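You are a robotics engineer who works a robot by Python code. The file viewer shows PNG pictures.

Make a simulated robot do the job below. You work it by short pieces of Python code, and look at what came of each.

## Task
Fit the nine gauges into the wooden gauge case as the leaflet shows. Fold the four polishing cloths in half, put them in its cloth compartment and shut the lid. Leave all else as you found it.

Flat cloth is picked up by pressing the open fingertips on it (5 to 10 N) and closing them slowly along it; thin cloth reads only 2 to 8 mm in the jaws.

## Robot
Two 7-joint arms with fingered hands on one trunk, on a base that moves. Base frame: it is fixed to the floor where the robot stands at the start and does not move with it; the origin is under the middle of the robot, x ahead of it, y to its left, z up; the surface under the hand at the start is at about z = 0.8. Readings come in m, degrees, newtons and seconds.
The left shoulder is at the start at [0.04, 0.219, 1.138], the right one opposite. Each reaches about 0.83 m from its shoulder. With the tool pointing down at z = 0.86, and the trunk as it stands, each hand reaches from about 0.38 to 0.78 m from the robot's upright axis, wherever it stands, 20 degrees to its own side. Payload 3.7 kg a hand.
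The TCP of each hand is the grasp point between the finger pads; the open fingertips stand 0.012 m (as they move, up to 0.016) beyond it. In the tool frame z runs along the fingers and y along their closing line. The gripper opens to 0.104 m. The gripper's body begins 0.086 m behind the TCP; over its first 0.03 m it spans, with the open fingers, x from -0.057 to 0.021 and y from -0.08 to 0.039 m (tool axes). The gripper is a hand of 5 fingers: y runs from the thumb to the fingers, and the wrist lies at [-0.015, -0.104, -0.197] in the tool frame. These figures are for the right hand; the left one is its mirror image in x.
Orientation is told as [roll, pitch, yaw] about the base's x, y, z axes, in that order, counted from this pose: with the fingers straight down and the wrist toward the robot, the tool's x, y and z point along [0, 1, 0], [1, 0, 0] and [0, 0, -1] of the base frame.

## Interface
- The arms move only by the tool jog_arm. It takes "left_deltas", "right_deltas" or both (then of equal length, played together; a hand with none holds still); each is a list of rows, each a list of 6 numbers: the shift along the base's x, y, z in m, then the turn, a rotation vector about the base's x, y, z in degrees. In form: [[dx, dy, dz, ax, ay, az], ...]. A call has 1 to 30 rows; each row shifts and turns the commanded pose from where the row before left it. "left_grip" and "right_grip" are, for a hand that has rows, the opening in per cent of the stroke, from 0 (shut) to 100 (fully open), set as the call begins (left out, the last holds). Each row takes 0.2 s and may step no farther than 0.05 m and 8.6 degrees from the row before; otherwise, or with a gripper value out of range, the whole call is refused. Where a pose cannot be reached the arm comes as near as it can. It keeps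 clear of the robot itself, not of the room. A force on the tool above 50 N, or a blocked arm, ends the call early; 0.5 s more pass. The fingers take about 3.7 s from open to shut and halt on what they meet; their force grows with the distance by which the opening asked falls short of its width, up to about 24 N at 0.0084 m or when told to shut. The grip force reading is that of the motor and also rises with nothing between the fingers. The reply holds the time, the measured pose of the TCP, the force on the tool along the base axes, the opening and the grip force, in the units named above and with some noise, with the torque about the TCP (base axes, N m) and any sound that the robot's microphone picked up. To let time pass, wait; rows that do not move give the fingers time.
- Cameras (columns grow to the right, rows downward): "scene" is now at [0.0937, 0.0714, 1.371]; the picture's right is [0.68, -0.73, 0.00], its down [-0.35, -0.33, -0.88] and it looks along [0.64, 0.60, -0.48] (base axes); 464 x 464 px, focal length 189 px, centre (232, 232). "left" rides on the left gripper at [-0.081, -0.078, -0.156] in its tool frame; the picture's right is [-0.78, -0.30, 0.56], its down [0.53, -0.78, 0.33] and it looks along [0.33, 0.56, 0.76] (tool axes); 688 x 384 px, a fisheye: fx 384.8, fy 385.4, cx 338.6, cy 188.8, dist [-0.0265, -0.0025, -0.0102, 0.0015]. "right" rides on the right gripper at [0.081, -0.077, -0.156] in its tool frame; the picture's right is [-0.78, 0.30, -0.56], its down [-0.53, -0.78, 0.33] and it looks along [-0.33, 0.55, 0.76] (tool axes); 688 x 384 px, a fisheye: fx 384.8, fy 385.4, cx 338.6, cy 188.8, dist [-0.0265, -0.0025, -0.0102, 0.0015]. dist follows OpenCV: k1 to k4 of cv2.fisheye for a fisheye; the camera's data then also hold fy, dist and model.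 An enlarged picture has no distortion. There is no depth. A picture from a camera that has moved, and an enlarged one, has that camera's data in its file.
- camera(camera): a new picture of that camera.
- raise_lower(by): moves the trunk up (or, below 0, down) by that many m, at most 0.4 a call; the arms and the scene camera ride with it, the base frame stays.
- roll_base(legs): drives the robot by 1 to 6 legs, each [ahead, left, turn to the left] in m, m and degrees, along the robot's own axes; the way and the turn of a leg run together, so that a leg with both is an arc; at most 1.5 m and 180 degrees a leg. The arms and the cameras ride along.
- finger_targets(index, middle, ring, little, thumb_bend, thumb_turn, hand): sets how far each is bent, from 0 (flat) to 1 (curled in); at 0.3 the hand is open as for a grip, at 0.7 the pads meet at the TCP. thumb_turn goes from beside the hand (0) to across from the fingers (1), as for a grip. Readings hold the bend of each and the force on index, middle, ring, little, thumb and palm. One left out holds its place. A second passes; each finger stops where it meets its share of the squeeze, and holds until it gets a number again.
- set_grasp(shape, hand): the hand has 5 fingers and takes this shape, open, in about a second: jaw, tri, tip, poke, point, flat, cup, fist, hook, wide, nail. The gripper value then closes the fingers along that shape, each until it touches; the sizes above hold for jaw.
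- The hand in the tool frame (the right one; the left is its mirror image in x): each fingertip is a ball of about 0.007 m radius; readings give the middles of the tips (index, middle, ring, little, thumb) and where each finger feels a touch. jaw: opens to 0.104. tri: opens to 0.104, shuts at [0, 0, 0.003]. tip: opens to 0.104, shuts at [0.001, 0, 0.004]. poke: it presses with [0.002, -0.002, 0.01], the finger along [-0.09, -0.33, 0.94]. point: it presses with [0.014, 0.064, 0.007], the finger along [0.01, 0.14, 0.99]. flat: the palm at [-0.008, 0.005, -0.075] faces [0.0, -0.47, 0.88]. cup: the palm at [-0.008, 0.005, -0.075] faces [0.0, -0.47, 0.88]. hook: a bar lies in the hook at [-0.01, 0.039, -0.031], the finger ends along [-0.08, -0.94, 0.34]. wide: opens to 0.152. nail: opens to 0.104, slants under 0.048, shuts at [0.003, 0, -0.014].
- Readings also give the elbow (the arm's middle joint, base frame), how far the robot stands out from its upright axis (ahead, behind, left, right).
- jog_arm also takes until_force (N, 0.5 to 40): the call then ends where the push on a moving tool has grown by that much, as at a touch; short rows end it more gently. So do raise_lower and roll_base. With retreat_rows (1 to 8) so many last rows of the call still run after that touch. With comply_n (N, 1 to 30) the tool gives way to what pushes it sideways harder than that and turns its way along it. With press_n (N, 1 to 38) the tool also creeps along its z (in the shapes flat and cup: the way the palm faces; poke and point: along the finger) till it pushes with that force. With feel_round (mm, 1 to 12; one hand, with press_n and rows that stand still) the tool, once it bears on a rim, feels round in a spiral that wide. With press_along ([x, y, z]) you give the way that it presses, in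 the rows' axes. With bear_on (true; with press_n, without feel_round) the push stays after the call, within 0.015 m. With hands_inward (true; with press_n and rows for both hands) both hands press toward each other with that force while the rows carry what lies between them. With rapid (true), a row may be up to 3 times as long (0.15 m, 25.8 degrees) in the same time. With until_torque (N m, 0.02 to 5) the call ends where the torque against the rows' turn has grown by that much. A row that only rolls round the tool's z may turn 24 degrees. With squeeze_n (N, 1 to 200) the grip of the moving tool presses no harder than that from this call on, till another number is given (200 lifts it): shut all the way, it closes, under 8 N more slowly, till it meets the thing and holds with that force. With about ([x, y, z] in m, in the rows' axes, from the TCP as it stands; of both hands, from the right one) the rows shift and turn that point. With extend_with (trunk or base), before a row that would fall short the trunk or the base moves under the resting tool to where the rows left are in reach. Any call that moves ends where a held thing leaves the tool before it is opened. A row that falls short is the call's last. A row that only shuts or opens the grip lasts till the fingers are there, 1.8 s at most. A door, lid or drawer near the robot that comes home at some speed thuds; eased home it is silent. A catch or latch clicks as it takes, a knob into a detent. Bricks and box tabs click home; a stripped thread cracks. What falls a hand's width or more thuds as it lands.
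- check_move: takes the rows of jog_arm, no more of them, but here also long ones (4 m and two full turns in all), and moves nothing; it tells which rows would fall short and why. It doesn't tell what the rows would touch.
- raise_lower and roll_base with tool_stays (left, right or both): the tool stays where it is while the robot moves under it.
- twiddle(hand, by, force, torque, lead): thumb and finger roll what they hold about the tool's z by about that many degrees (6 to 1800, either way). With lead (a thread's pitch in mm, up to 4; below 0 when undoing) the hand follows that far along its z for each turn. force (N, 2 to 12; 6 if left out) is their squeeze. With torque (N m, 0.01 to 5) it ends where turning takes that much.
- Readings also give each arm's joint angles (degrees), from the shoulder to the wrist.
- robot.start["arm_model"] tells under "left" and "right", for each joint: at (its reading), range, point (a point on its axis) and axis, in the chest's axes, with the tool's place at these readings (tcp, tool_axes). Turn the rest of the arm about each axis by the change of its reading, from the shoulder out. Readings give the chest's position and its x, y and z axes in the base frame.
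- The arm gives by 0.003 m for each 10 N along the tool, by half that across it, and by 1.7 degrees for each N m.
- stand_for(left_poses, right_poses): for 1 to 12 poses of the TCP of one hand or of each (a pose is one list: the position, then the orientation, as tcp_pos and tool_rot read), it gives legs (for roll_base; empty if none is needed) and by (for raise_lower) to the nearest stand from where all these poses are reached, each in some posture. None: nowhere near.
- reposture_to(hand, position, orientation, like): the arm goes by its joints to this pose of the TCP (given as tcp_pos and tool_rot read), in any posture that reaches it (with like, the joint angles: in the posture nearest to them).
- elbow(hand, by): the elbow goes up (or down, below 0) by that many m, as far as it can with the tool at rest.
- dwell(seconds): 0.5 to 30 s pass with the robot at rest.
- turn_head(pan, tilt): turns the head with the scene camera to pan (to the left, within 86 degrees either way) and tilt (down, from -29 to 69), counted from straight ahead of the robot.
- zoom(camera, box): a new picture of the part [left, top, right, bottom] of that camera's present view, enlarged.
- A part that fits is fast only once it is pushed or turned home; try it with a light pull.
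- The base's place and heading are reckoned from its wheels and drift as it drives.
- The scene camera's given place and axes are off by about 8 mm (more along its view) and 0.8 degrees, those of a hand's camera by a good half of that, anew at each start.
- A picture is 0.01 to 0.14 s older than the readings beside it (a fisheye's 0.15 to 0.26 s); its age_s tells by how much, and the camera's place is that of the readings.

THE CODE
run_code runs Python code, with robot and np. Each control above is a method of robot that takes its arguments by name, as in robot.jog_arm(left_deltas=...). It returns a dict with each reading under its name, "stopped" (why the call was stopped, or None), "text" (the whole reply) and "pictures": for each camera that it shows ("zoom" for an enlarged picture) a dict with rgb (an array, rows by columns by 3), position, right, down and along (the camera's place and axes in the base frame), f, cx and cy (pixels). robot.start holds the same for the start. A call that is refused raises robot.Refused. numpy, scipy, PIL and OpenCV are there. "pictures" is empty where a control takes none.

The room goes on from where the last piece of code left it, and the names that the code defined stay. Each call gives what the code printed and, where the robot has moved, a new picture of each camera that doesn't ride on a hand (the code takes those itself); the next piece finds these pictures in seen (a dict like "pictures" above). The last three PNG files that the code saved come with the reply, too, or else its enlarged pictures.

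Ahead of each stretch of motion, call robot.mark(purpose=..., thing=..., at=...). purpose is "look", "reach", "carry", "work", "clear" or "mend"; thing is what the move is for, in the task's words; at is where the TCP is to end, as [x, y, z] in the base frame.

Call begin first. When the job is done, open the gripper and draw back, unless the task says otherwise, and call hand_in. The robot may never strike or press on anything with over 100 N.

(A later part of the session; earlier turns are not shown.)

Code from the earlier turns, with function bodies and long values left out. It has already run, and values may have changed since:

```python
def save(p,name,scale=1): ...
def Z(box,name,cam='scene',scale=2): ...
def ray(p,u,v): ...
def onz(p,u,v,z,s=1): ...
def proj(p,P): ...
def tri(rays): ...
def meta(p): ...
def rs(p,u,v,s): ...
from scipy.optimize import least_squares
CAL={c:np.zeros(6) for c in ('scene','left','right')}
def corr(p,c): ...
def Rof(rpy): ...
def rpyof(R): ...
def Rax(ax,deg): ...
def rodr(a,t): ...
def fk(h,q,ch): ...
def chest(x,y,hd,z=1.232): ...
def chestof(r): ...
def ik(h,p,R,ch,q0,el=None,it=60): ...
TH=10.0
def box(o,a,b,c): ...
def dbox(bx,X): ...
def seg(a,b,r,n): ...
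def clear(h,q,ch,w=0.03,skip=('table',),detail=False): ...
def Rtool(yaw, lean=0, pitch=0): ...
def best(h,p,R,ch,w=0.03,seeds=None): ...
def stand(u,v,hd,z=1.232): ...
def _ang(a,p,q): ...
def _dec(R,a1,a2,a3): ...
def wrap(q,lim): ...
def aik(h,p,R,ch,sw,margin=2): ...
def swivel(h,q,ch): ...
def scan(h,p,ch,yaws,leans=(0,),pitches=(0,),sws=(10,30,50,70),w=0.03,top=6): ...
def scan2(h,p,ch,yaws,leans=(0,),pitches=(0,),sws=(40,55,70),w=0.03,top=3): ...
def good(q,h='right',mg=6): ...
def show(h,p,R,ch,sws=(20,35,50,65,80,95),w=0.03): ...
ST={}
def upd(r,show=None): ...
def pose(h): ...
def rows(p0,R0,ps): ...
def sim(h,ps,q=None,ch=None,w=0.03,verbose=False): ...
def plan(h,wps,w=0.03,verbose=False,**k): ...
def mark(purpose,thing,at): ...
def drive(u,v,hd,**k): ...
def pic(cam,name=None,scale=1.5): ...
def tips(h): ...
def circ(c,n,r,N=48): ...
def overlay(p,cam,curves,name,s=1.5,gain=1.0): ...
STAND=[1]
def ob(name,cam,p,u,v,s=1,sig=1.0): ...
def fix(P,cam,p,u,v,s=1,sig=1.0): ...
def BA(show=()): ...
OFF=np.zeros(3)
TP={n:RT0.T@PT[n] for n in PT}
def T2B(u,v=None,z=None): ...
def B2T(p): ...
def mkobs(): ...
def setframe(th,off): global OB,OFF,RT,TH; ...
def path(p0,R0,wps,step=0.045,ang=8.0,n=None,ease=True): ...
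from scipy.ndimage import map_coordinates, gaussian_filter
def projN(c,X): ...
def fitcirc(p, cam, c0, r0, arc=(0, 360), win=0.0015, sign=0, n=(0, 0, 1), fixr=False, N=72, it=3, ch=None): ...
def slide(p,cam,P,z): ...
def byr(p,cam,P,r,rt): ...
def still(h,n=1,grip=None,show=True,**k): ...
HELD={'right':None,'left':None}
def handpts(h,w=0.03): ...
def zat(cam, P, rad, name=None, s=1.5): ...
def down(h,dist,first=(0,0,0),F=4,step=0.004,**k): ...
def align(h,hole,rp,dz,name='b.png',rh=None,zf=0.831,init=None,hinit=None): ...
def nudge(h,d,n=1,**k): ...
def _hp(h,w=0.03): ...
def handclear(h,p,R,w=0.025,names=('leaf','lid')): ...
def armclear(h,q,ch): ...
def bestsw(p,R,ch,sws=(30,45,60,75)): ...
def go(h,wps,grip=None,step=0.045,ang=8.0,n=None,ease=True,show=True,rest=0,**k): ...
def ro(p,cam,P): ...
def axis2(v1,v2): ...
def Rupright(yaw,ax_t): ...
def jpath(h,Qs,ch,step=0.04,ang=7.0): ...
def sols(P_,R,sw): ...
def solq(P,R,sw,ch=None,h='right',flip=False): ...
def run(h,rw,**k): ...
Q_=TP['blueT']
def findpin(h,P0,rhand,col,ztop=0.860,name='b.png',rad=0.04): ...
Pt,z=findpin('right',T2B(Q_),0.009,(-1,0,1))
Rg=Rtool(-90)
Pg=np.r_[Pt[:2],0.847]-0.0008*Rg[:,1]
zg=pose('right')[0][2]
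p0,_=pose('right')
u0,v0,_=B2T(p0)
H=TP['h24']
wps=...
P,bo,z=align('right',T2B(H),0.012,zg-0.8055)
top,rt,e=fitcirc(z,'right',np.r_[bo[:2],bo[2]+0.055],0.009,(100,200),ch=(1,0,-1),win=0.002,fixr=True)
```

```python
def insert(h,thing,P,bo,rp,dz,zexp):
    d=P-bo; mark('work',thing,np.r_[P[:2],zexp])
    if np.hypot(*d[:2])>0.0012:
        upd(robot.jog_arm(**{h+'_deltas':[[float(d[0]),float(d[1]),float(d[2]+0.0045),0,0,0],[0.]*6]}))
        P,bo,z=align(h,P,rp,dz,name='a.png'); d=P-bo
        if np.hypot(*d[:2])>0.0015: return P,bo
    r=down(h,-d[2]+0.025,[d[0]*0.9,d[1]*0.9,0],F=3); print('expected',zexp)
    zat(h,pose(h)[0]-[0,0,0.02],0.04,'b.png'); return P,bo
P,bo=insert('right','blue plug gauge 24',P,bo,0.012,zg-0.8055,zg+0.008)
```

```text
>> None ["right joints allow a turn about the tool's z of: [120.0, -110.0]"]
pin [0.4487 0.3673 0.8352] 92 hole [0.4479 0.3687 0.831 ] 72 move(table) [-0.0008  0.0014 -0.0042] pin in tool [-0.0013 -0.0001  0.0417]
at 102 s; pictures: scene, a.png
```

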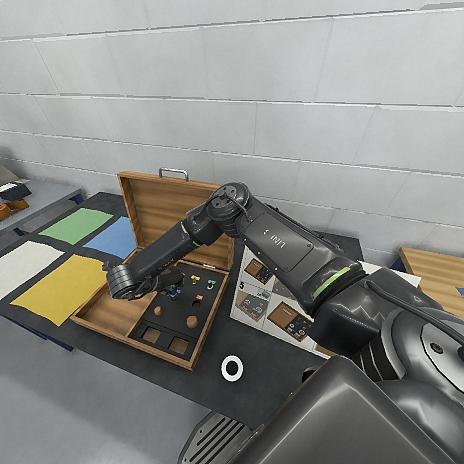

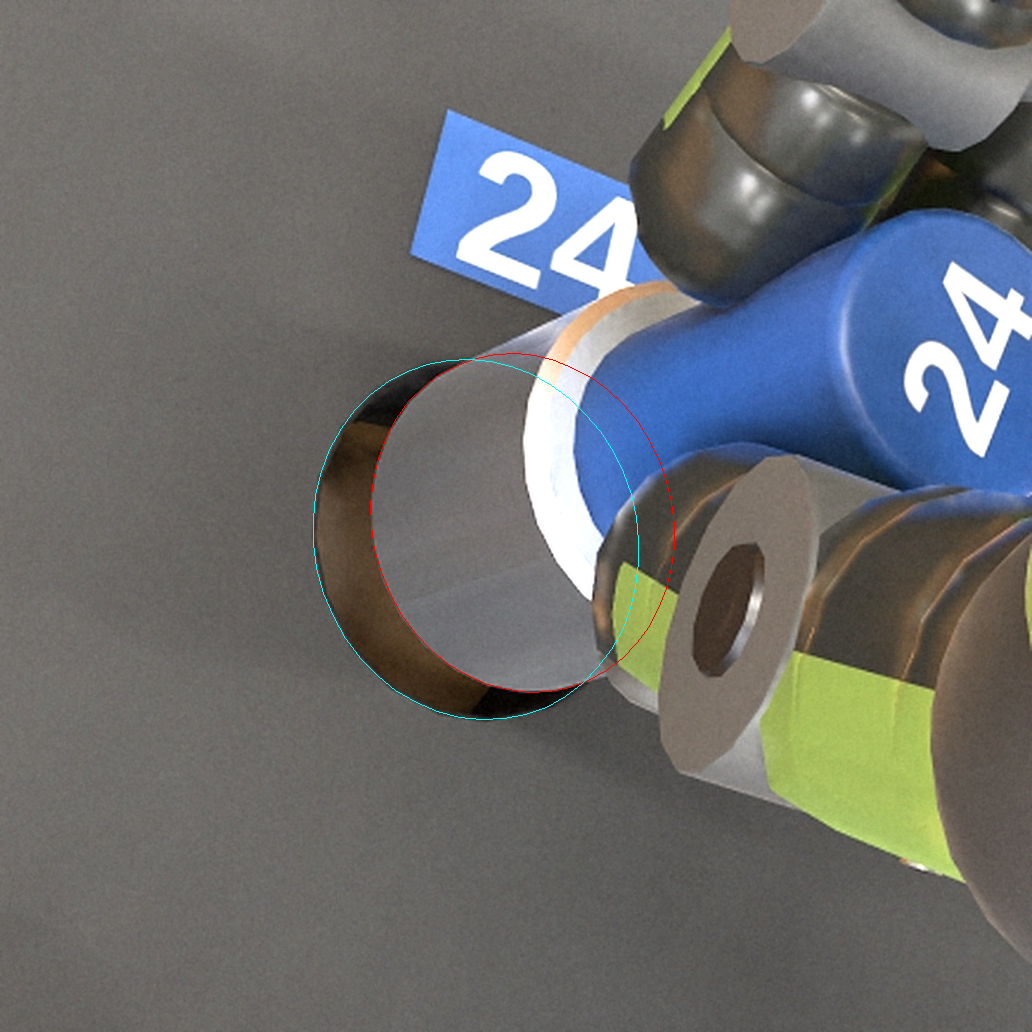

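```python
d=P-bo; r=down('right',0.029,[d[0]*0.85,d[1]*0.85,0],F=3); print('expected',zg+0.008)
z=zat('right',pose('right')[0]-[0,0,0.02],0.04,'b.png')
```

```text
right T [0.4486 0.37   0.855 ] rot [0.0, 0.1, -1.9] F [-0.5, 0.4, -0.4] w 0.0092 gf 11.7 ff [2.2, 9.7, 0.0, 0.1, 11.6, 0.0] q [84.9, 6.9, -117.8, 79.6, -114.8, 89.5, -37.4] sw 70
>> stopped in row 8 (right hand): the force on the tool changed by as much as was asked; the commanded pose now lies on the row's line, as far along as the tool got ["right joints allow a turn about the tool's z of: [80.0, -110.0]", "stopped in row 8 (right hand): the force on the tool changed by as much as was asked; the commanded pose now lies on the row's line, as far along as the tool got"]
expected 0.8552
at 104 s; pictures: scene, b.png
```

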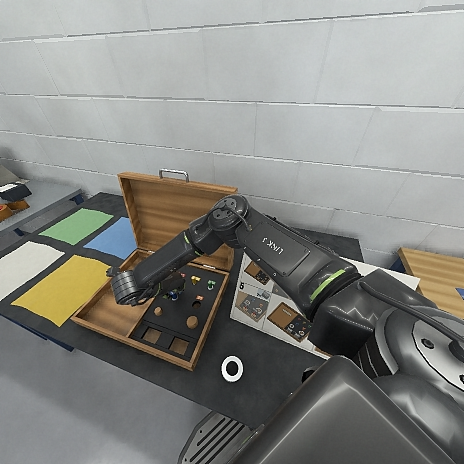

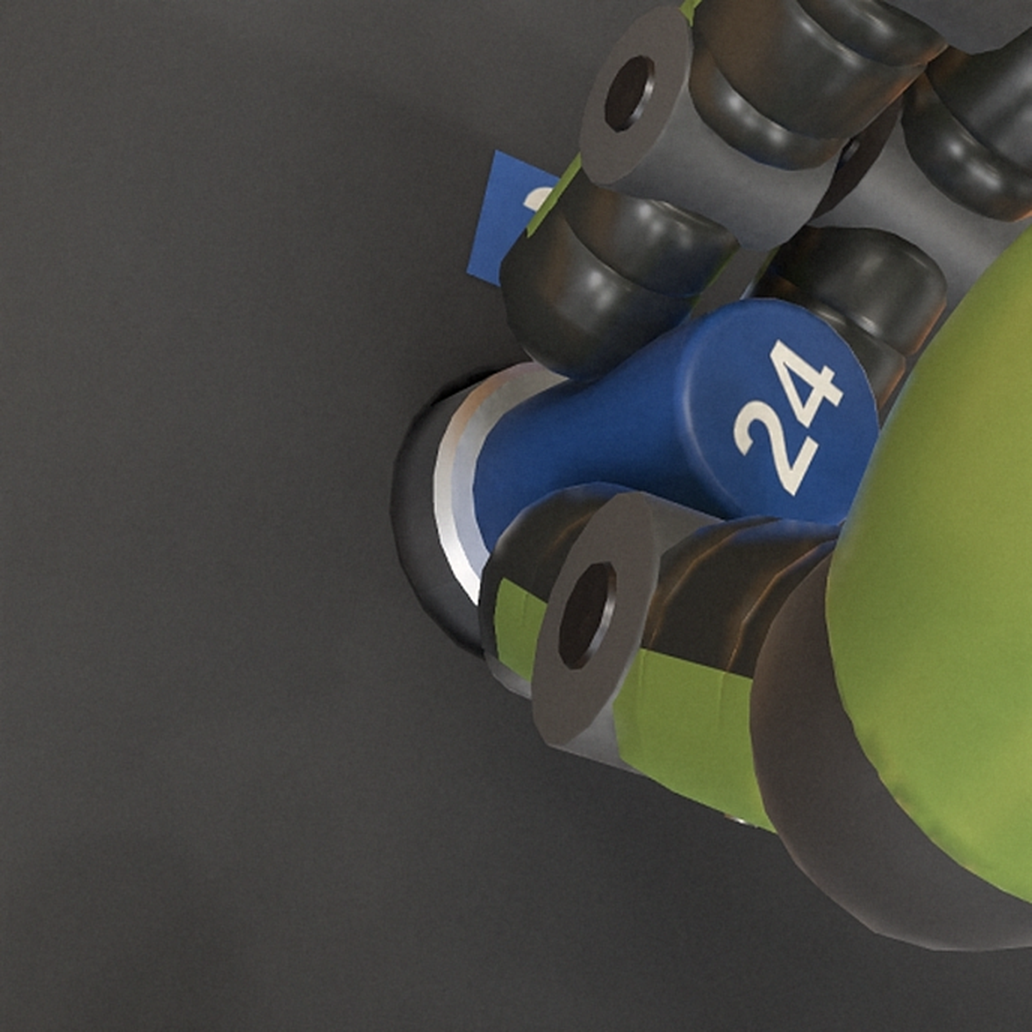

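```python
mark('clear','blue plug gauge 24',pose('right')[0]+[0,0,0.11])
still('right',1,grip=32,show=False); HELD['right']=None
p0,R0_=pose('right'); u0,v0,_=B2T(p0)
go('right',[(T2B(u0,v0,0.91),R0_),(T2B(u0-0.02,v0-0.04,0.98),Rtool(15))],grip=38)
TP['V1']=np.array([0.28,-0.069,0.84])
tg=dict(orange=((0.349,-0.182,0.847),-15),ring1=((0.312,0.114,0.817),10),h28=((0.446,0.283,0.855),10),postB=((0.385,0.268,0.842),10),V1=((0.28,-0.069,0.828),-11),pkR=((0.31,0.27,0.835),0),pkL=((0.31,0.37,0.835),0))
for st in [(-0.12,0.1,10),(-0.12,0.1,20),(-0.15,0.08,15),(-0.15,0.12,5)]:
    ch=stand(*st); print(st)
    for n,(P_,y) in tg.items():
        q=solq(T2B(P_),Rtool(y),70,ch); print('   ',n,None if q is None else q.round().astype(int).tolist())
Sz13=Z([130,260,230,360],'a.png')
```

```text
>> None ["right joints allow a turn about the tool's z of: [80.0, -110.0]"]
right T [0.4289 0.3297 0.9795] rot [0.1, -0.1, 23.2] F [0.4, 0.0, 0.2] w 0.038 gf 0.0 ff [0.0, 0.0, 0.1, 0.1, 0.0, 0.0] q [102.2, 20.2, -114.2, 110.9, -115.9, 90.4, -49.6] sw 69
>> None ["right joints allow a turn about the tool's z of: [250.0, -80.0]"]
(-0.12, 0.1, 10)
    orange [78, 72, -116, 118, -157, 60, -79]
    ring1 [82, 21, -126, 109, -153, 69, -63]
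    h28 [82, -8, -117, 55, -123, 53, -95]
    postB [83, -4, -119, 73, -132, 60, -80]
    V1 None
    pkR [83, -9, -122, 82, -131, 74, -60]
    pkL None
(-0.12, 0.1, 20)
    orange None
    ring1 [81, 32, -127, 117, -156, 74, -58]
    h28 [84, 7, -117, 69, -129, 58, -85]
    postB [84, 9, -119, 84, -135, 65, -72]
    V1 None
    pkR [84, 2, -122, 91, -132, 78, -53]
    pkL [81, -15, -121, 65, -124, 74, -63]
(-0.15, 0.08, 15)
    orange [77, 74, -114, 116, -155, 60, -78]
    ring1 [82, 24, -124, 106, -151, 67, -65]
    h28 [80, -7, -116, 47, -120, 52, -100]
    postB [82, -1, -118, 67, -130, 58, -83]
    V1 [78, 54, -125, 126, -161, 77, -57]
    pkR [82, -6, -121, 78, -130, 72, -63]
    pkL None
(-0.15, 0.12, 5)
    orange [81, 64, -117, 108, -150, 54, -85]
    ring1 [82, 20, -124, 102, -151, 62, -72]
    h28 [79, -15, -117, 40, -116, 48, -108]
    postB [82, -7, -119, 64, -129, 55, -89]
    V1 [80, 50, -124, 120, -159, 70, -65]
    pkR [82, -10, -121, 77, -131, 69, -67]
    pkL None
at 108 s; pictures: scene, a.png
```

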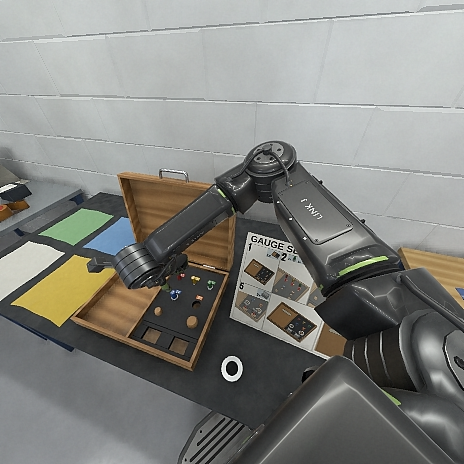

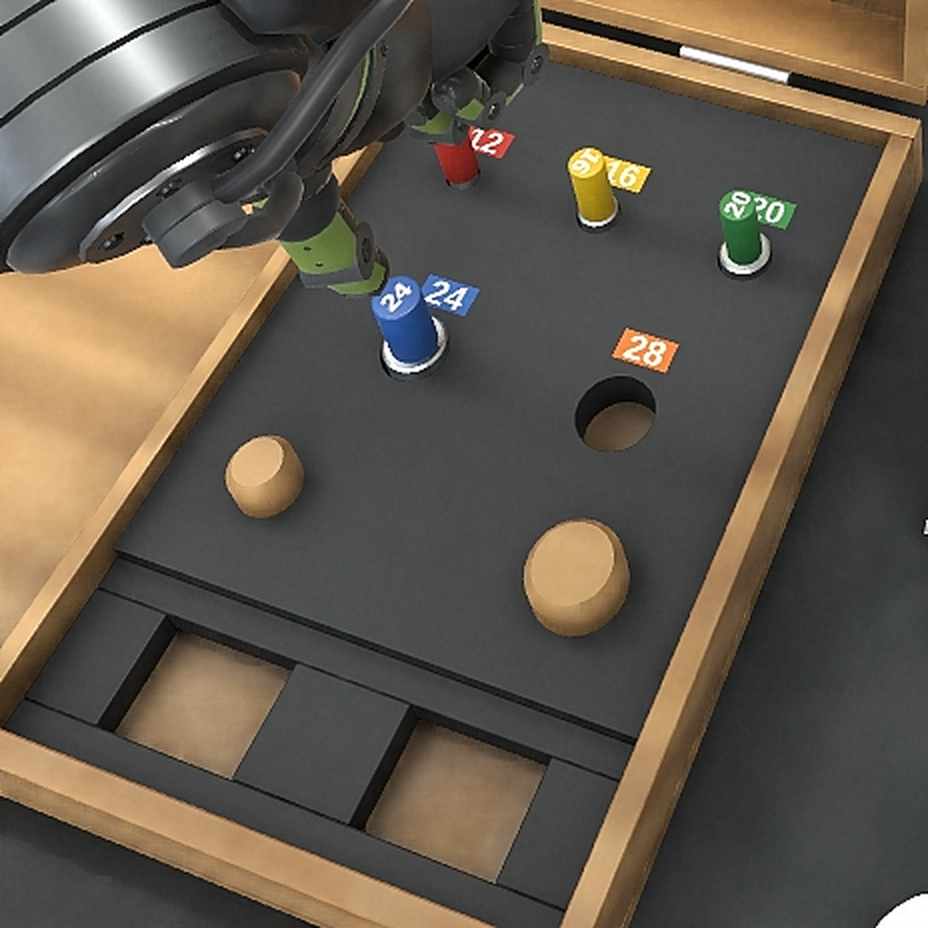

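```python
mark('reach','orange plug gauge 28',T2B(0.349,-0.182,0.847))
r=drive(-0.165,0.13,16); upd(r,'r'); STAND[0]=4
upd(robot.turn_head(pan=-12,tilt=48))
S14=pic('scene','a.png',2); R20=pic('right','b.png')
```

```text
base [-0.1648  0.1348] 17.76744028298629 t 110.4
right T [0.3051 0.1858 0.9799] rot [0.0, -0.2, -11.1] F [0.1, -0.2, 0.1] w 0.038 gf 0.0 ff [0.0, 0.0, 0.0, 0.0, 0.0, 0.0] q [102.2, 20.1, -114.2, 110.9, -115.8, 90.6, -49.4] sw 69
at 112 s; pictures: scene, a.png, b.png
```

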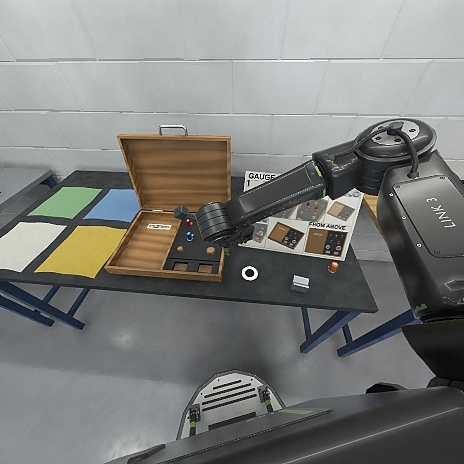

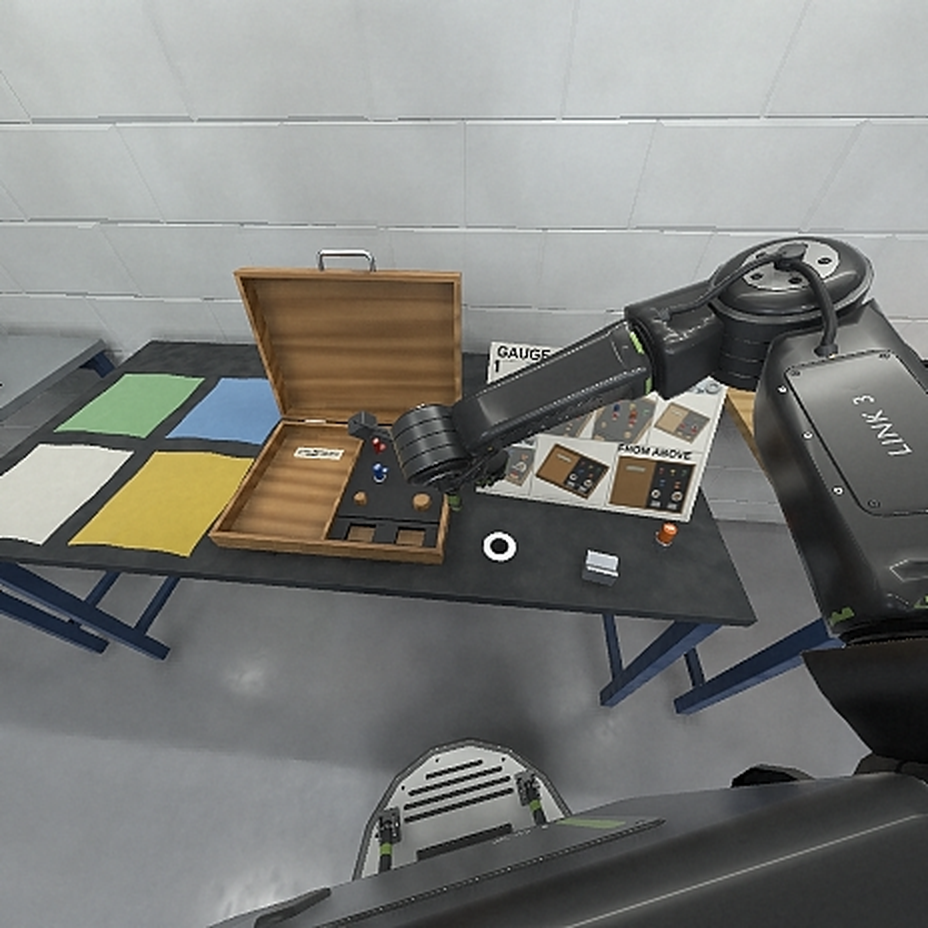

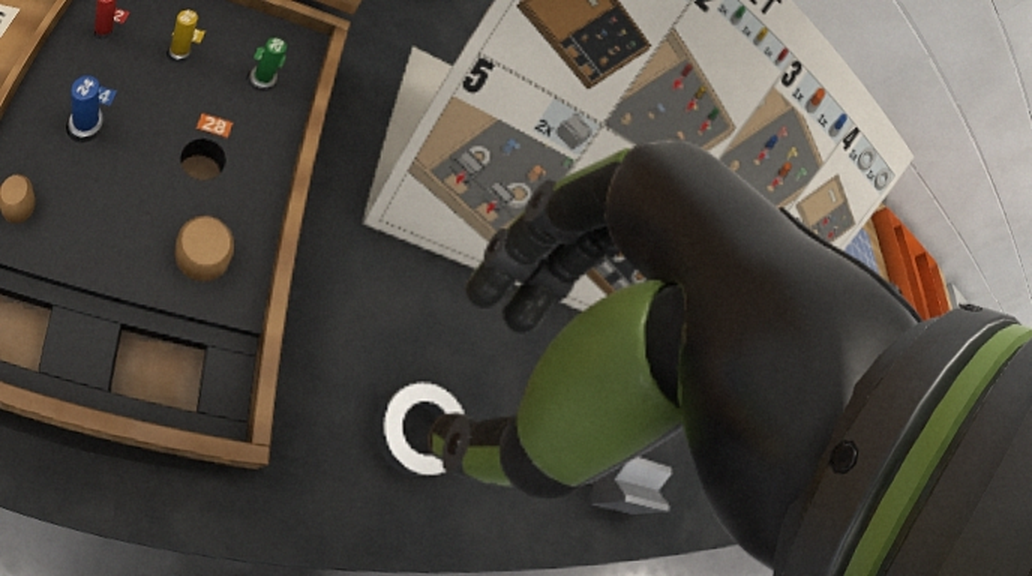

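```python
def reloc(items):
    def f(x):
        R=Rax([0,0,1],x[0]); res=[]
        for n,cam,p,u,v,s in items:
            P=R@(TP[n] if isinstance(n,str) else np.array(n))+[x[1],x[2],0]; o,d=rs(corr(p,CAL[cam]),u,v,s); res+=list(np.cross(P-o,d)*1000)
        return res
    s=least_squares(f,[TH,OFF[0],OFF[1]],x_scale=[1,.01,.01],loss='soft_l1',f_scale=2); print('frame',s.x,'was',TH,OFF[:2],'res mm',np.linalg.norm(np.reshape(f(s.x),(-1,3)),axis=1).round(1)); setframe(s.x[0],s.x[1:])
    x,y,h0=ST['robot x, y, heading'];print('base',B2T([x,y,0])[:2],h0-TH)
reloc([('h28','right',R20,203,159,1.5),('leafLL','right',R20,363,222,1.5),('ring1','right',R20,425,427,1.5),('oraT','scene',S14,669,529,2),('ring1','scene',S14,499,546,2),('lidTRi','scene',S14,457,276,2),('leafUL','scene',S14,491,341,2),('lidTLi','scene',S14,233,271,2)][:7])
Rz20=Z([0,90,230,320],'a.png','right',1.5); Sz15=Z([230,245,350,305],'b.png'); Sz16=Z([160,230,230,290],'c.png')
```

```text
frame [9.3234 0.0029 0.0076] was 8.23255971701371 [ 0.0024 -0.0014] res mm [1.7 0.8 1.1 1.9 0.8 2.9 1.2]
base [-0.1642  0.1291] 16.576622850999463
at 112 s; pictures: a.png, b.png, c.png
```

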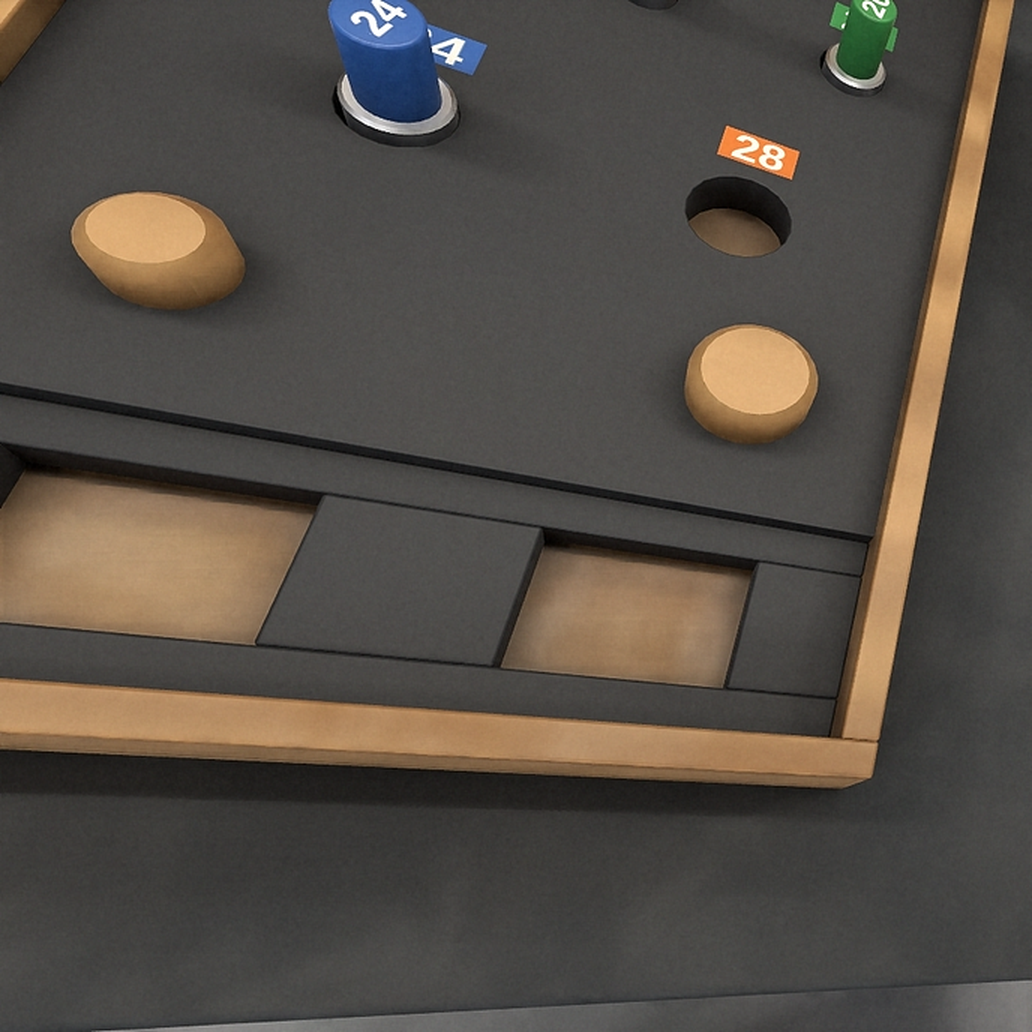

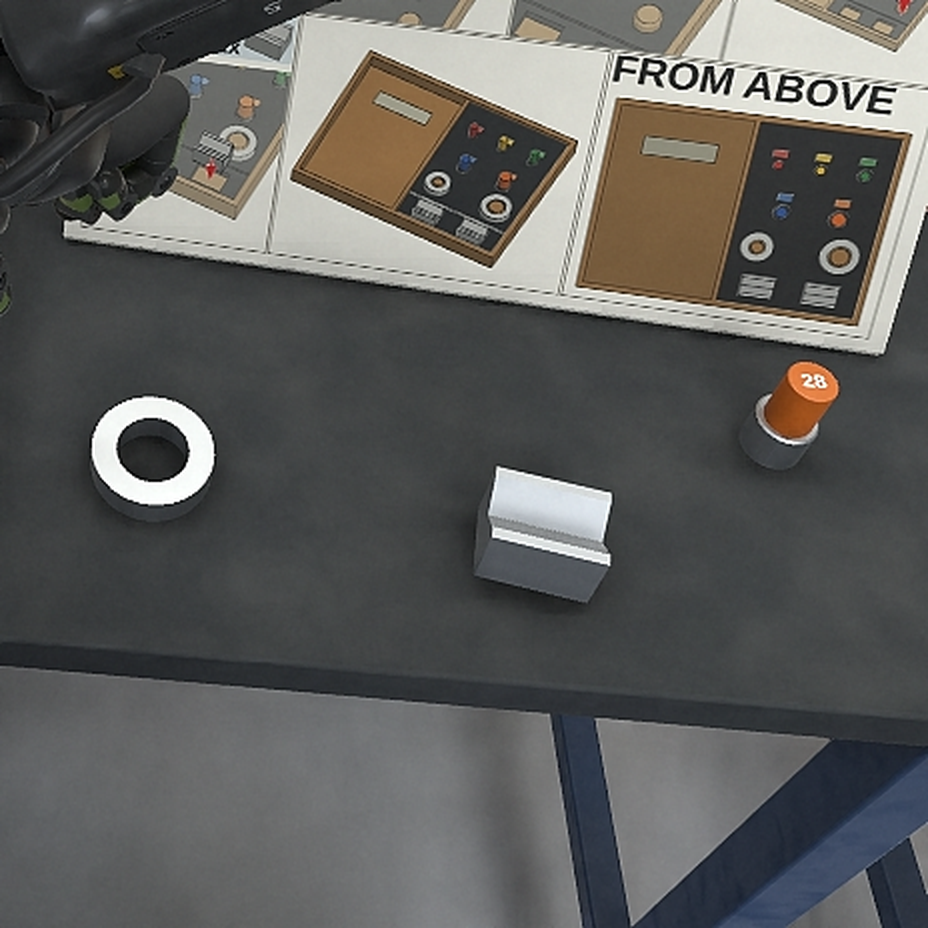

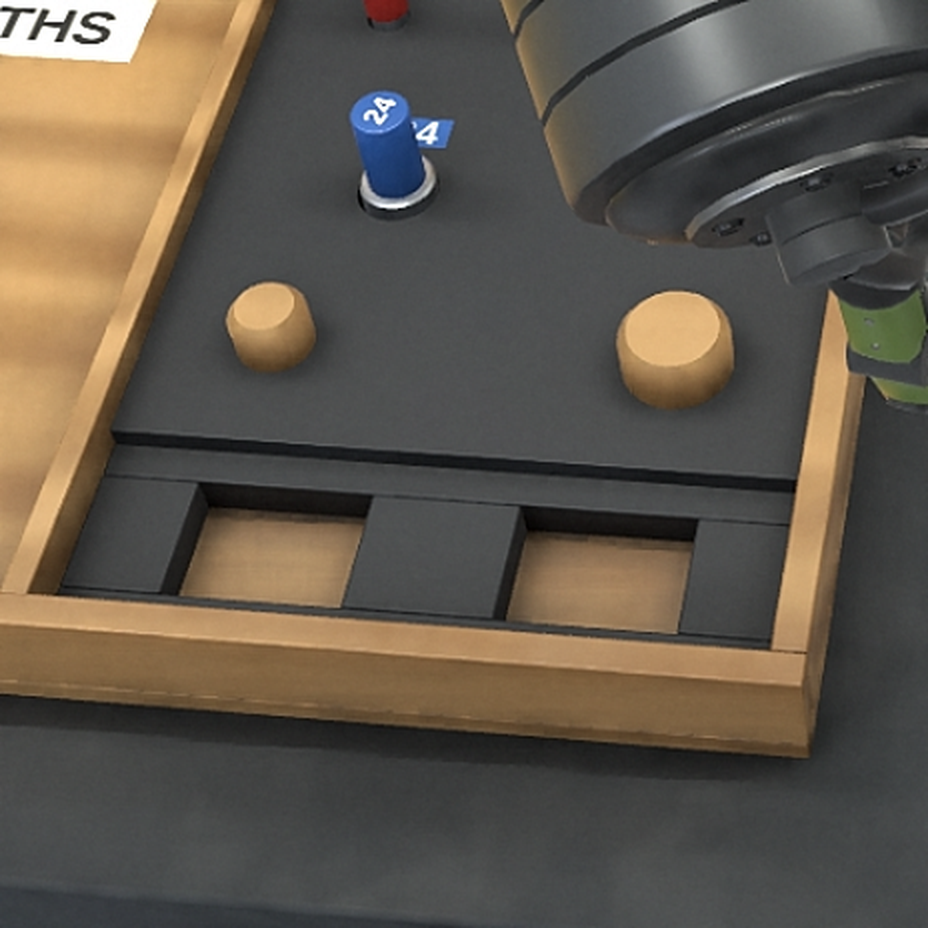

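```python
ca=corr(Rz20,CAL['right']); cb=corr(Sz16,CAL['scene'])
for n,a,b in [('postS',(144,228),(266,305)),('postB',(755,370),(674,329)),('pkR_FL',(542,528),(521,506)),('pkR_FR',(757,562),(698,519)),('pkL_FR',(322,494),(372,495)),('pkR_NL',(493,666),(492,618)),('rimFR',(879,742),(807,654))]:
    P,e=tri([rs(ca,*a,1.5),rs(cb,*b,2)]); print(n,B2T(P),e)
for n,a in [('pkR',[(542,528),(757,562),(727,688),(493,666)]),('pkL',[(8,443),(322,494),(256,644)])]: print(n,[B2T(onz(ca,*x,0.825,1.5)) for x in a])
print('postB r',fitcirc(Rz20,'right',onz(ca,755,370,0.849,1.5),0.012,sign=-1)[1:], 'postS r',fitcirc(Rz20,'right',onz(ca,144,228,0.849,1.5),0.0085,sign=-1)[1:])
Q_=TP['oraT']
wps=[(T2B(0.31,0.0,0.96),Rtool(-25)),(T2B(Q_[0],Q_[1],0.895),Rtool(-35))]
rw=plan('right',wps,w=0.035)
go('right',wps,grip=38,rest=2)
Pt,z=findpin('right',T2B(Q_),0.011,(1,0,-1))
```

```text
postS [0.3834 0.3862 0.8512] [0.0007, 0.0007]
postB [0.3879 0.2659 0.8452] [0.0005, 0.0005]
pkR_FL [0.3368 0.3038 0.8251] [0.0003, 0.0003]
pkR_FR [0.3363 0.2524 0.8252] [0.0004, 0.0004]
pkL_FR [0.3369 0.3472 0.8257] [0.0002, 0.0002]
pkR_NL [0.2999 0.3041 0.8257] [0.0001, 0.0001]
rimFR [0.2857 0.2136 0.8431] [0.0001, 0.0001]
pkR [array([0.3368, 0.3041, 0.825 ]), array([0.3362, 0.2527, 0.825 ]), array([0.2995, 0.2525, 0.825 ]), array([0.2999, 0.3043, 0.825 ])]
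pkL [array([0.3379, 0.398 , 0.825 ]), array([0.3371, 0.3476, 0.825 ]), array([0.3003, 0.3472, 0.825 ])]
postB r (np.float64(0.01368562789627984), 0.1037077971028936) postS r (np.float64(0.008805519050154791), 0.08421971047321303)
sim worst (np.float64(0.062), 'leaf/hand', 9) err 0.0 end q [ 106.   76. -137.  117. -142.   69.  -68.] sw 67 rows 10
every row is in reach
right T [ 0.3489 -0.1815  0.8953] rot [-0.1, -0.1, -25.6] F [0.1, -0.2, 0.2] w 0.038 gf 0.1 ff [0.0, 0.0, 0.1, 0.0, 0.0, 0.1] q [96.1, 78.1, -125.8, 117.4, -143.1, 71.1, -70.4] sw 71
>> None ["right joints allow a turn about the tool's z of: [280.0, -50.0]"]
pin top [ 0.3489 -0.1833  0.86  ] 114
at 115 s; pictures: scene, b.png
```

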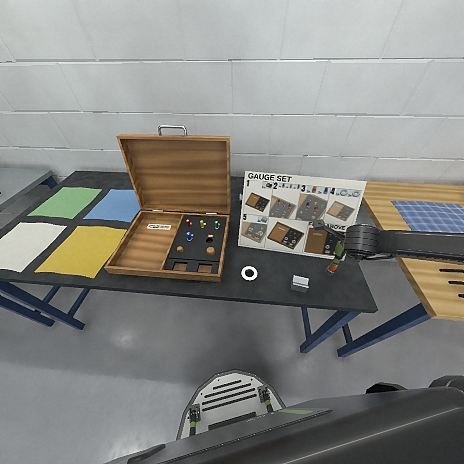

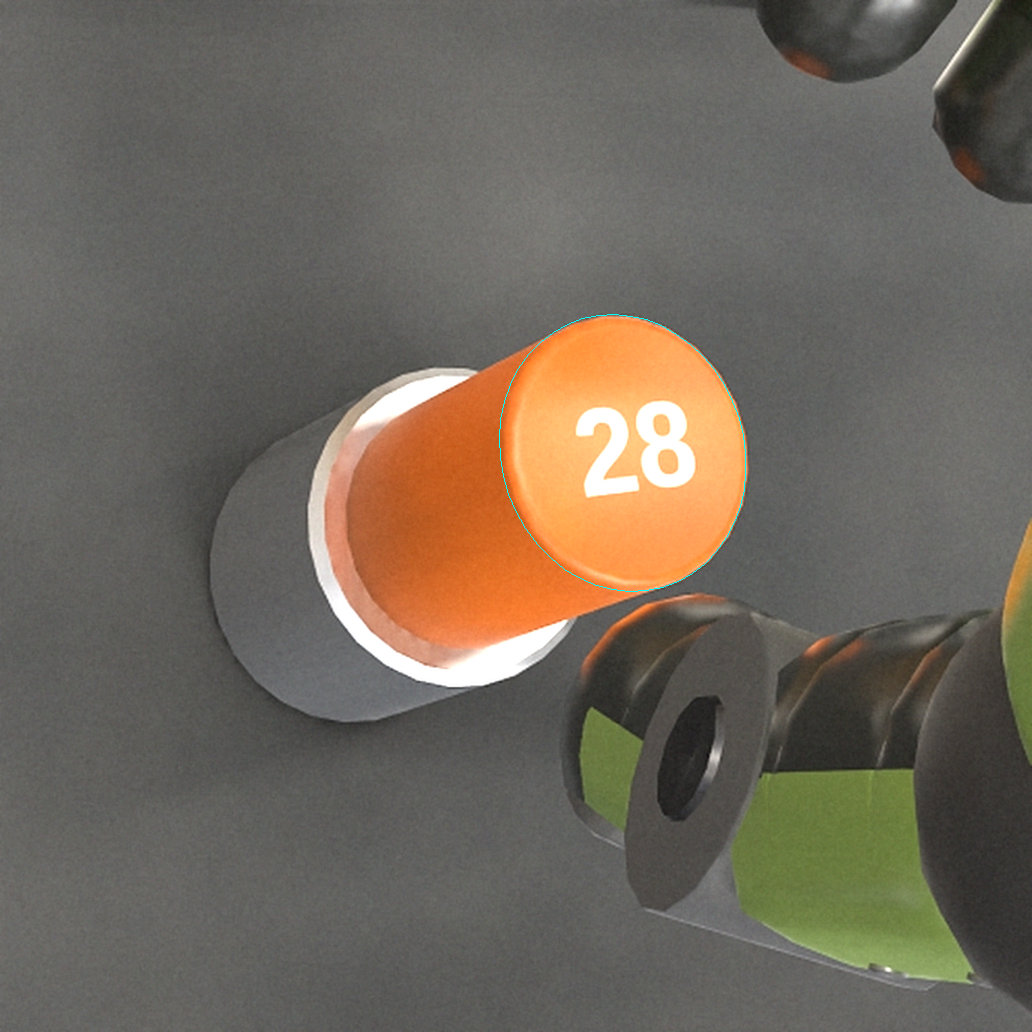

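```python
Rg=Rtool(-35); Pg=np.r_[Pt[:2],0.8475]-0.0005*Rg[:,1]
go('right',[(Pg,Rg)],grip=33,step=0.025)
r=still('right',3,grip=0,squeeze_n=12); print(ST['right_fingertips'],ST['right_touch'])
zg=pose('right')[0][2]; HELD['right']=([0,0,0.03],0.018)
p0,_=pose('right'); u0,v0,_=B2T(p0); H=TP['h28']; print(H)
wps=[(T2B(u0,v0,0.885),Rg),(T2B(0.34,-0.08,0.94),Rtool(-28)),(T2B(0.37,0.17,0.95),Rtool(0)),(T2B(H[0]-0.003,H[1]-0.005,0.92),Rtool(10)),(T2B(H[0],H[1],0.88),Rtool(10))]
rw=plan('right',wps,w=0.02)
if min(ST['right_finger forces'][i] for i in (0,1,4))>1:
    mark('carry','orange plug gauge 28',T2B(H[0],H[1],0.856))
    go('right',wps,rest=2)
    P,bo,z=align('right',T2B(H),0.014,zg-0.8055)
```

```text
right T [ 0.3478 -0.1826  0.8467] rot [0.3, 0.2, -25.6] F [-0.1, -0.1, 0.3] w 0.0337 gf 0.0 ff [0.0, 0.0, 0.1, 0.1, 0.0, 0.1] q [86.2, 74.5, -124.2, 112.4, -148.4, 65.9, -64.1] sw 66
>> None ["right joints allow a turn about the tool's z of: [280.0, -50.0]"]
right T [ 0.348  -0.1827  0.8464] rot [0.3, 0.2, -25.6] F [0.4, -0.3, 0.1] w 0.0145 gf 8.7 ff [4.2, 4.3, 0.1, 0.0, 6.8, 0.1] q [86.2, 74.5, -124.3, 112.3, -148.5, 65.9, -64.1] sw 66
>> None ["right joints allow a turn about the tool's z of: [280.0, -50.0]"]
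[[0.0083, 0.0115, 0.0039], [-0.0094, 0.016, 0.0035], [-0.0253, -0.0069, -0.062], [-0.0353, -0.0075, -0.0683], [0.0001, -0.0145, 0.0027]] [[0.0045, 0.0087, 0.0038], [-0.007, 0.0123, 0.0042], None, None, [-0.0004, -0.0089, 0.0034]]
[0.4461 0.2835 0.8313]
sim worst (np.float64(0.049), 'leaf/hand', 0) err 0.0001 end q [  83.    6. -110.   61. -126.   56.  -99.] sw 75 rows 15
every row is in reach
right T [0.4465 0.2827 0.8811] rot [0.1, -0.1, 19.2] F [0.4, -0.2, -1.2] w 0.0135 gf 12.0 ff [6.0, 6.9, 0.0, 0.1, 10.8, 0.0] q [82.0, 7.7, -108.9, 62.6, -128.0, 56.5, -98.2] sw 77
>> None ["right joints allow a turn about the tool's z of: [50.0, -40.0]"]
pin [0.4477 0.2805 0.8402] 27 hole [0.448  0.2806 0.831 ] 68 move(table) [ 0.0003  0.0001 -0.0092] pin in tool [-0.0024  0.0008  0.0409]
at 122 s; pictures: scene, b.png
```

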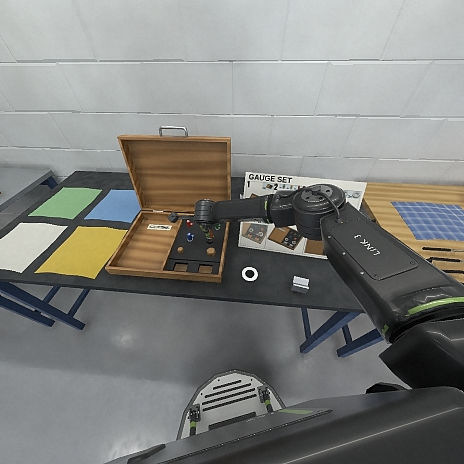

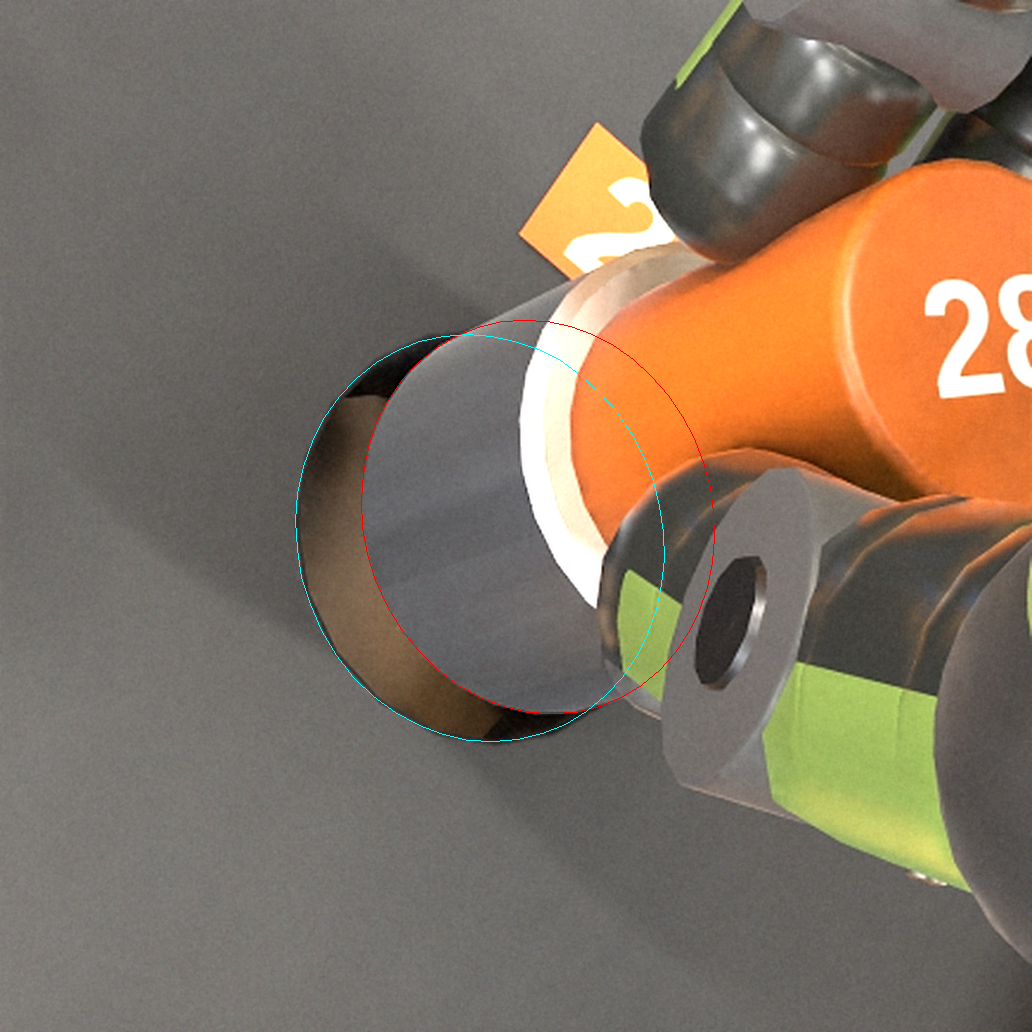

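```python
mark('work','orange plug gauge 28',np.r_[P[:2],0.855])
upd(robot.jog_arm(right_deltas=[[0,0,-0.004,0,0,0],[0.]*6]))
P,bo,z=align('right',P,0.014,zg-0.8055,name='a.png'); d=P-bo
Pf,rf,e=fitcirc(z,'right',P,0.0149,(-95,95),sign=1,win=0.001); print('free radius',rf,B2T(byr(z,'right',Pf,rf,0.0149)))
if np.hypot(*d[:2])<0.002:
    r=down('right',0.03,[d[0]*0.8,d[1]*0.8,0],F=3); print('expected',zg+0.008)
    z=zat('right',pose('right')[0]-[0,0,0.02],0.04,'b.png')
```

```text
>> None ["right joints allow a turn about the tool's z of: [50.0, -40.0]"]
pin [0.4475 0.2807 0.836 ] 41 hole [0.4465 0.2819 0.831 ] 72 move(table) [-0.001   0.0012 -0.005 ] pin in tool [-0.0025  0.0006  0.0409]
free radius 0.01489149737274681 [0.4465 0.2819 0.8309]
right T [0.446  0.2841 0.855 ] rot [0.1, -0.1, 19.2] F [0.1, -0.1, -1.9] w 0.0139 gf 11.9 ff [5.0, 7.0, 0.0, 0.0, 10.8, 0.0] q [79.1, 6.1, -109.8, 59.0, -129.5, 54.2, -97.6] sw 77
>> stopped in row 8 (right hand): the force on the tool changed by as much as was asked; the commanded pose now lies on the row's line, as far along as the tool got ["right joints allow a turn about the tool's z of: [40.0, -40.0]", "stopped in row 8 (right hand): the force on the tool changed by as much as was asked; the commanded pose now lies on the row's line, as far along as the tool got"]
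expected 0.8544
at 126 s; pictures: scene, a.png, b.png
```

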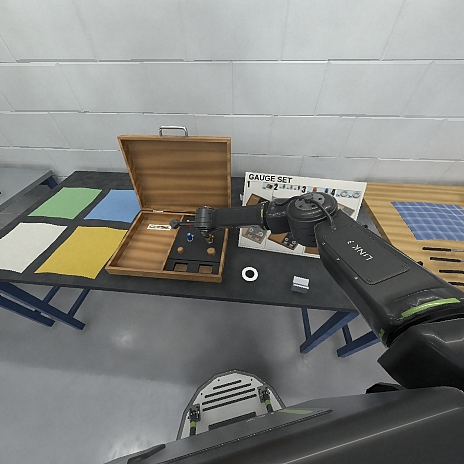

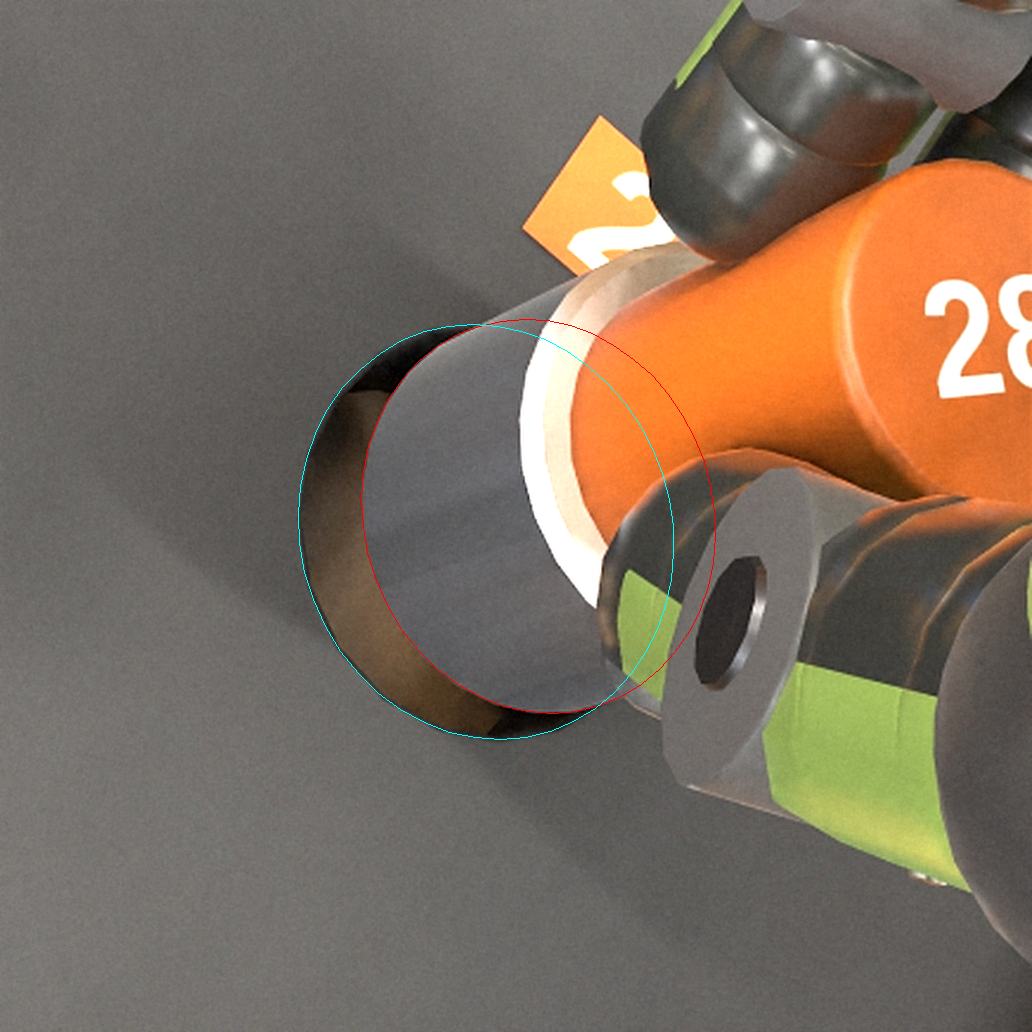

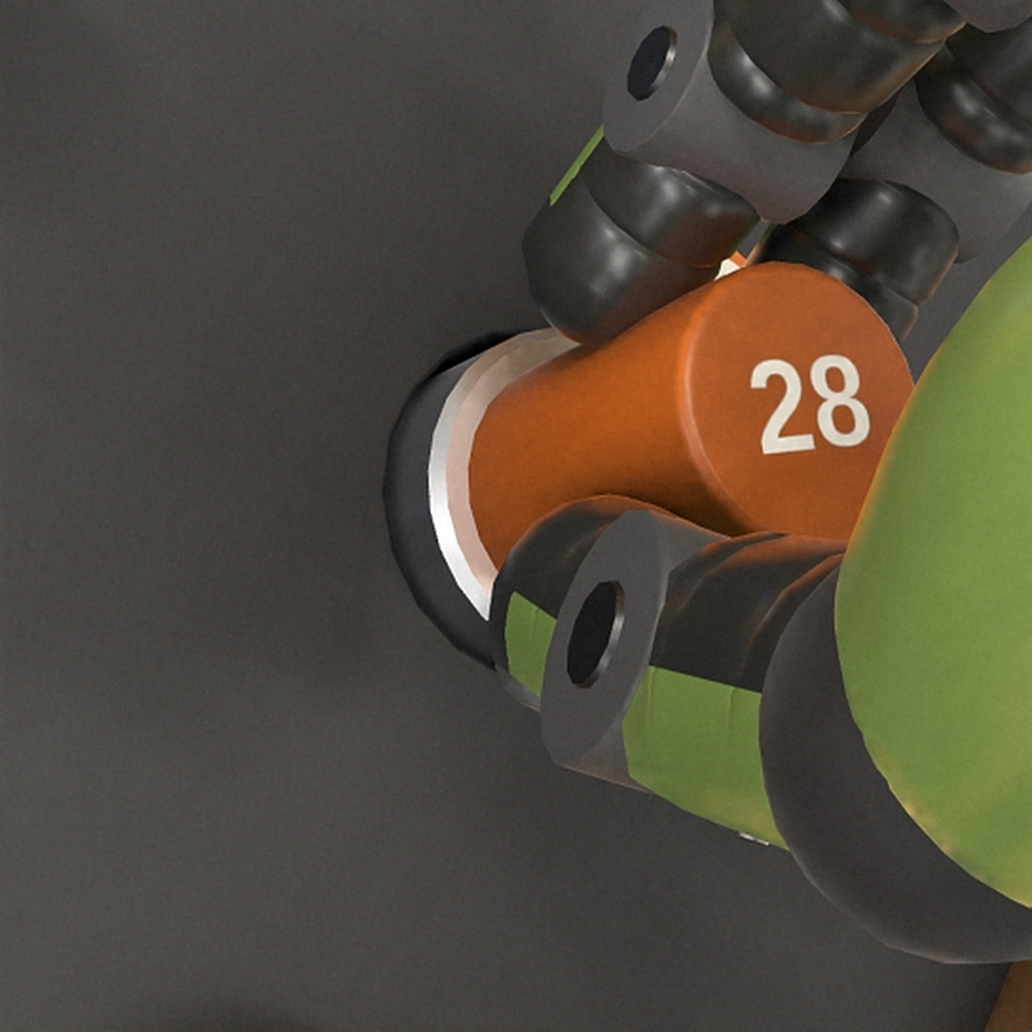

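```python
mark('clear','orange plug gauge 28',pose('right')[0]+[0,0,0.05])
still('right',1,grip=36,show=False); HELD['right']=None
p0,R0_=pose('right'); u0,v0,_=B2T(p0); Q_=TP['ring1']
go('right',[(T2B(u0,v0,0.895),R0_)],show=False,ease=False,step=0.025)
mark('reach','large ring gauge',T2B(Q_[0],Q_[1],0.819))
go('right',[(T2B(0.39,0.21,0.91),Rtool(-10)),(T2B(Q_[0],Q_[1],0.868),Rtool(-28))],grip=72,rest=2)
z=zat('right',T2B(Q_),0.055,'b.png'); c=corr(z,CAL['right'])
Pr,ro_,e=fitcirc(z,'right',T2B(Q_[0],Q_[1],0.821),0.028,(40,320),sign=-1,win=0.004,it=4); Pi,ri,e2=fitcirc(z,'right',Pr,0.0165,(40,320),sign=1,win=0.002); print(B2T(Pr),ro_,e,B2T(Pi),ri,e2)
Pb,rb,e=fitcirc(z,'right',Pi-[0,0,0.016],ri,(130,230),sign=0,win=0.003,fixr=True); print('inner bottom',B2T(Pb),e)
overlay(z,'right',[('red',circ(Pr,[0,0,1],ro_)),('red',circ(Pi,[0,0,1],ri)),('cyan',circ(Pi-[0,0,0.016],[0,0,1],ri))],'b.png',gain=1.5); print(ST['right_fingertips'])
```

```text
>> None ["right joints allow a turn about the tool's z of: [40.0, -40.0]"]
>> None ["right joints allow a turn about the tool's z of: [50.0, -40.0]"]
right T [0.3119 0.1135 0.8683] rot [-0.3, 0.2, -18.4] F [0.5, 0.4, 0.1] w 0.0749 gf 0.2 ff [0.1, 0.0, 0.0, 0.0, 0.0, 0.2] q [81.2, 27.8, -112.7, 107.6, -134.2, 92.5, -45.9] sw 79
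>> None ["right joints allow a turn about the tool's z of: [260.0, -90.0]"]
[0.3127 0.1134 0.821 ] 0.02874936201237387 0.044366140826951055 [0.3127 0.1134 0.821 ] 0.01725301480670657 0.030220741129811518
inner bottom [0.3126 0.1133 0.805 ] 0.0352779685115879
[[0.0083, 0.0448, 0.004], [-0.0089, 0.0441, 0.0034], [-0.0247, -0.007, -0.056], [-0.037, -0.0079, -0.0621], [-0.0003, -0.0453, 0.003]]
at 130 s; pictures: scene, b.png
```

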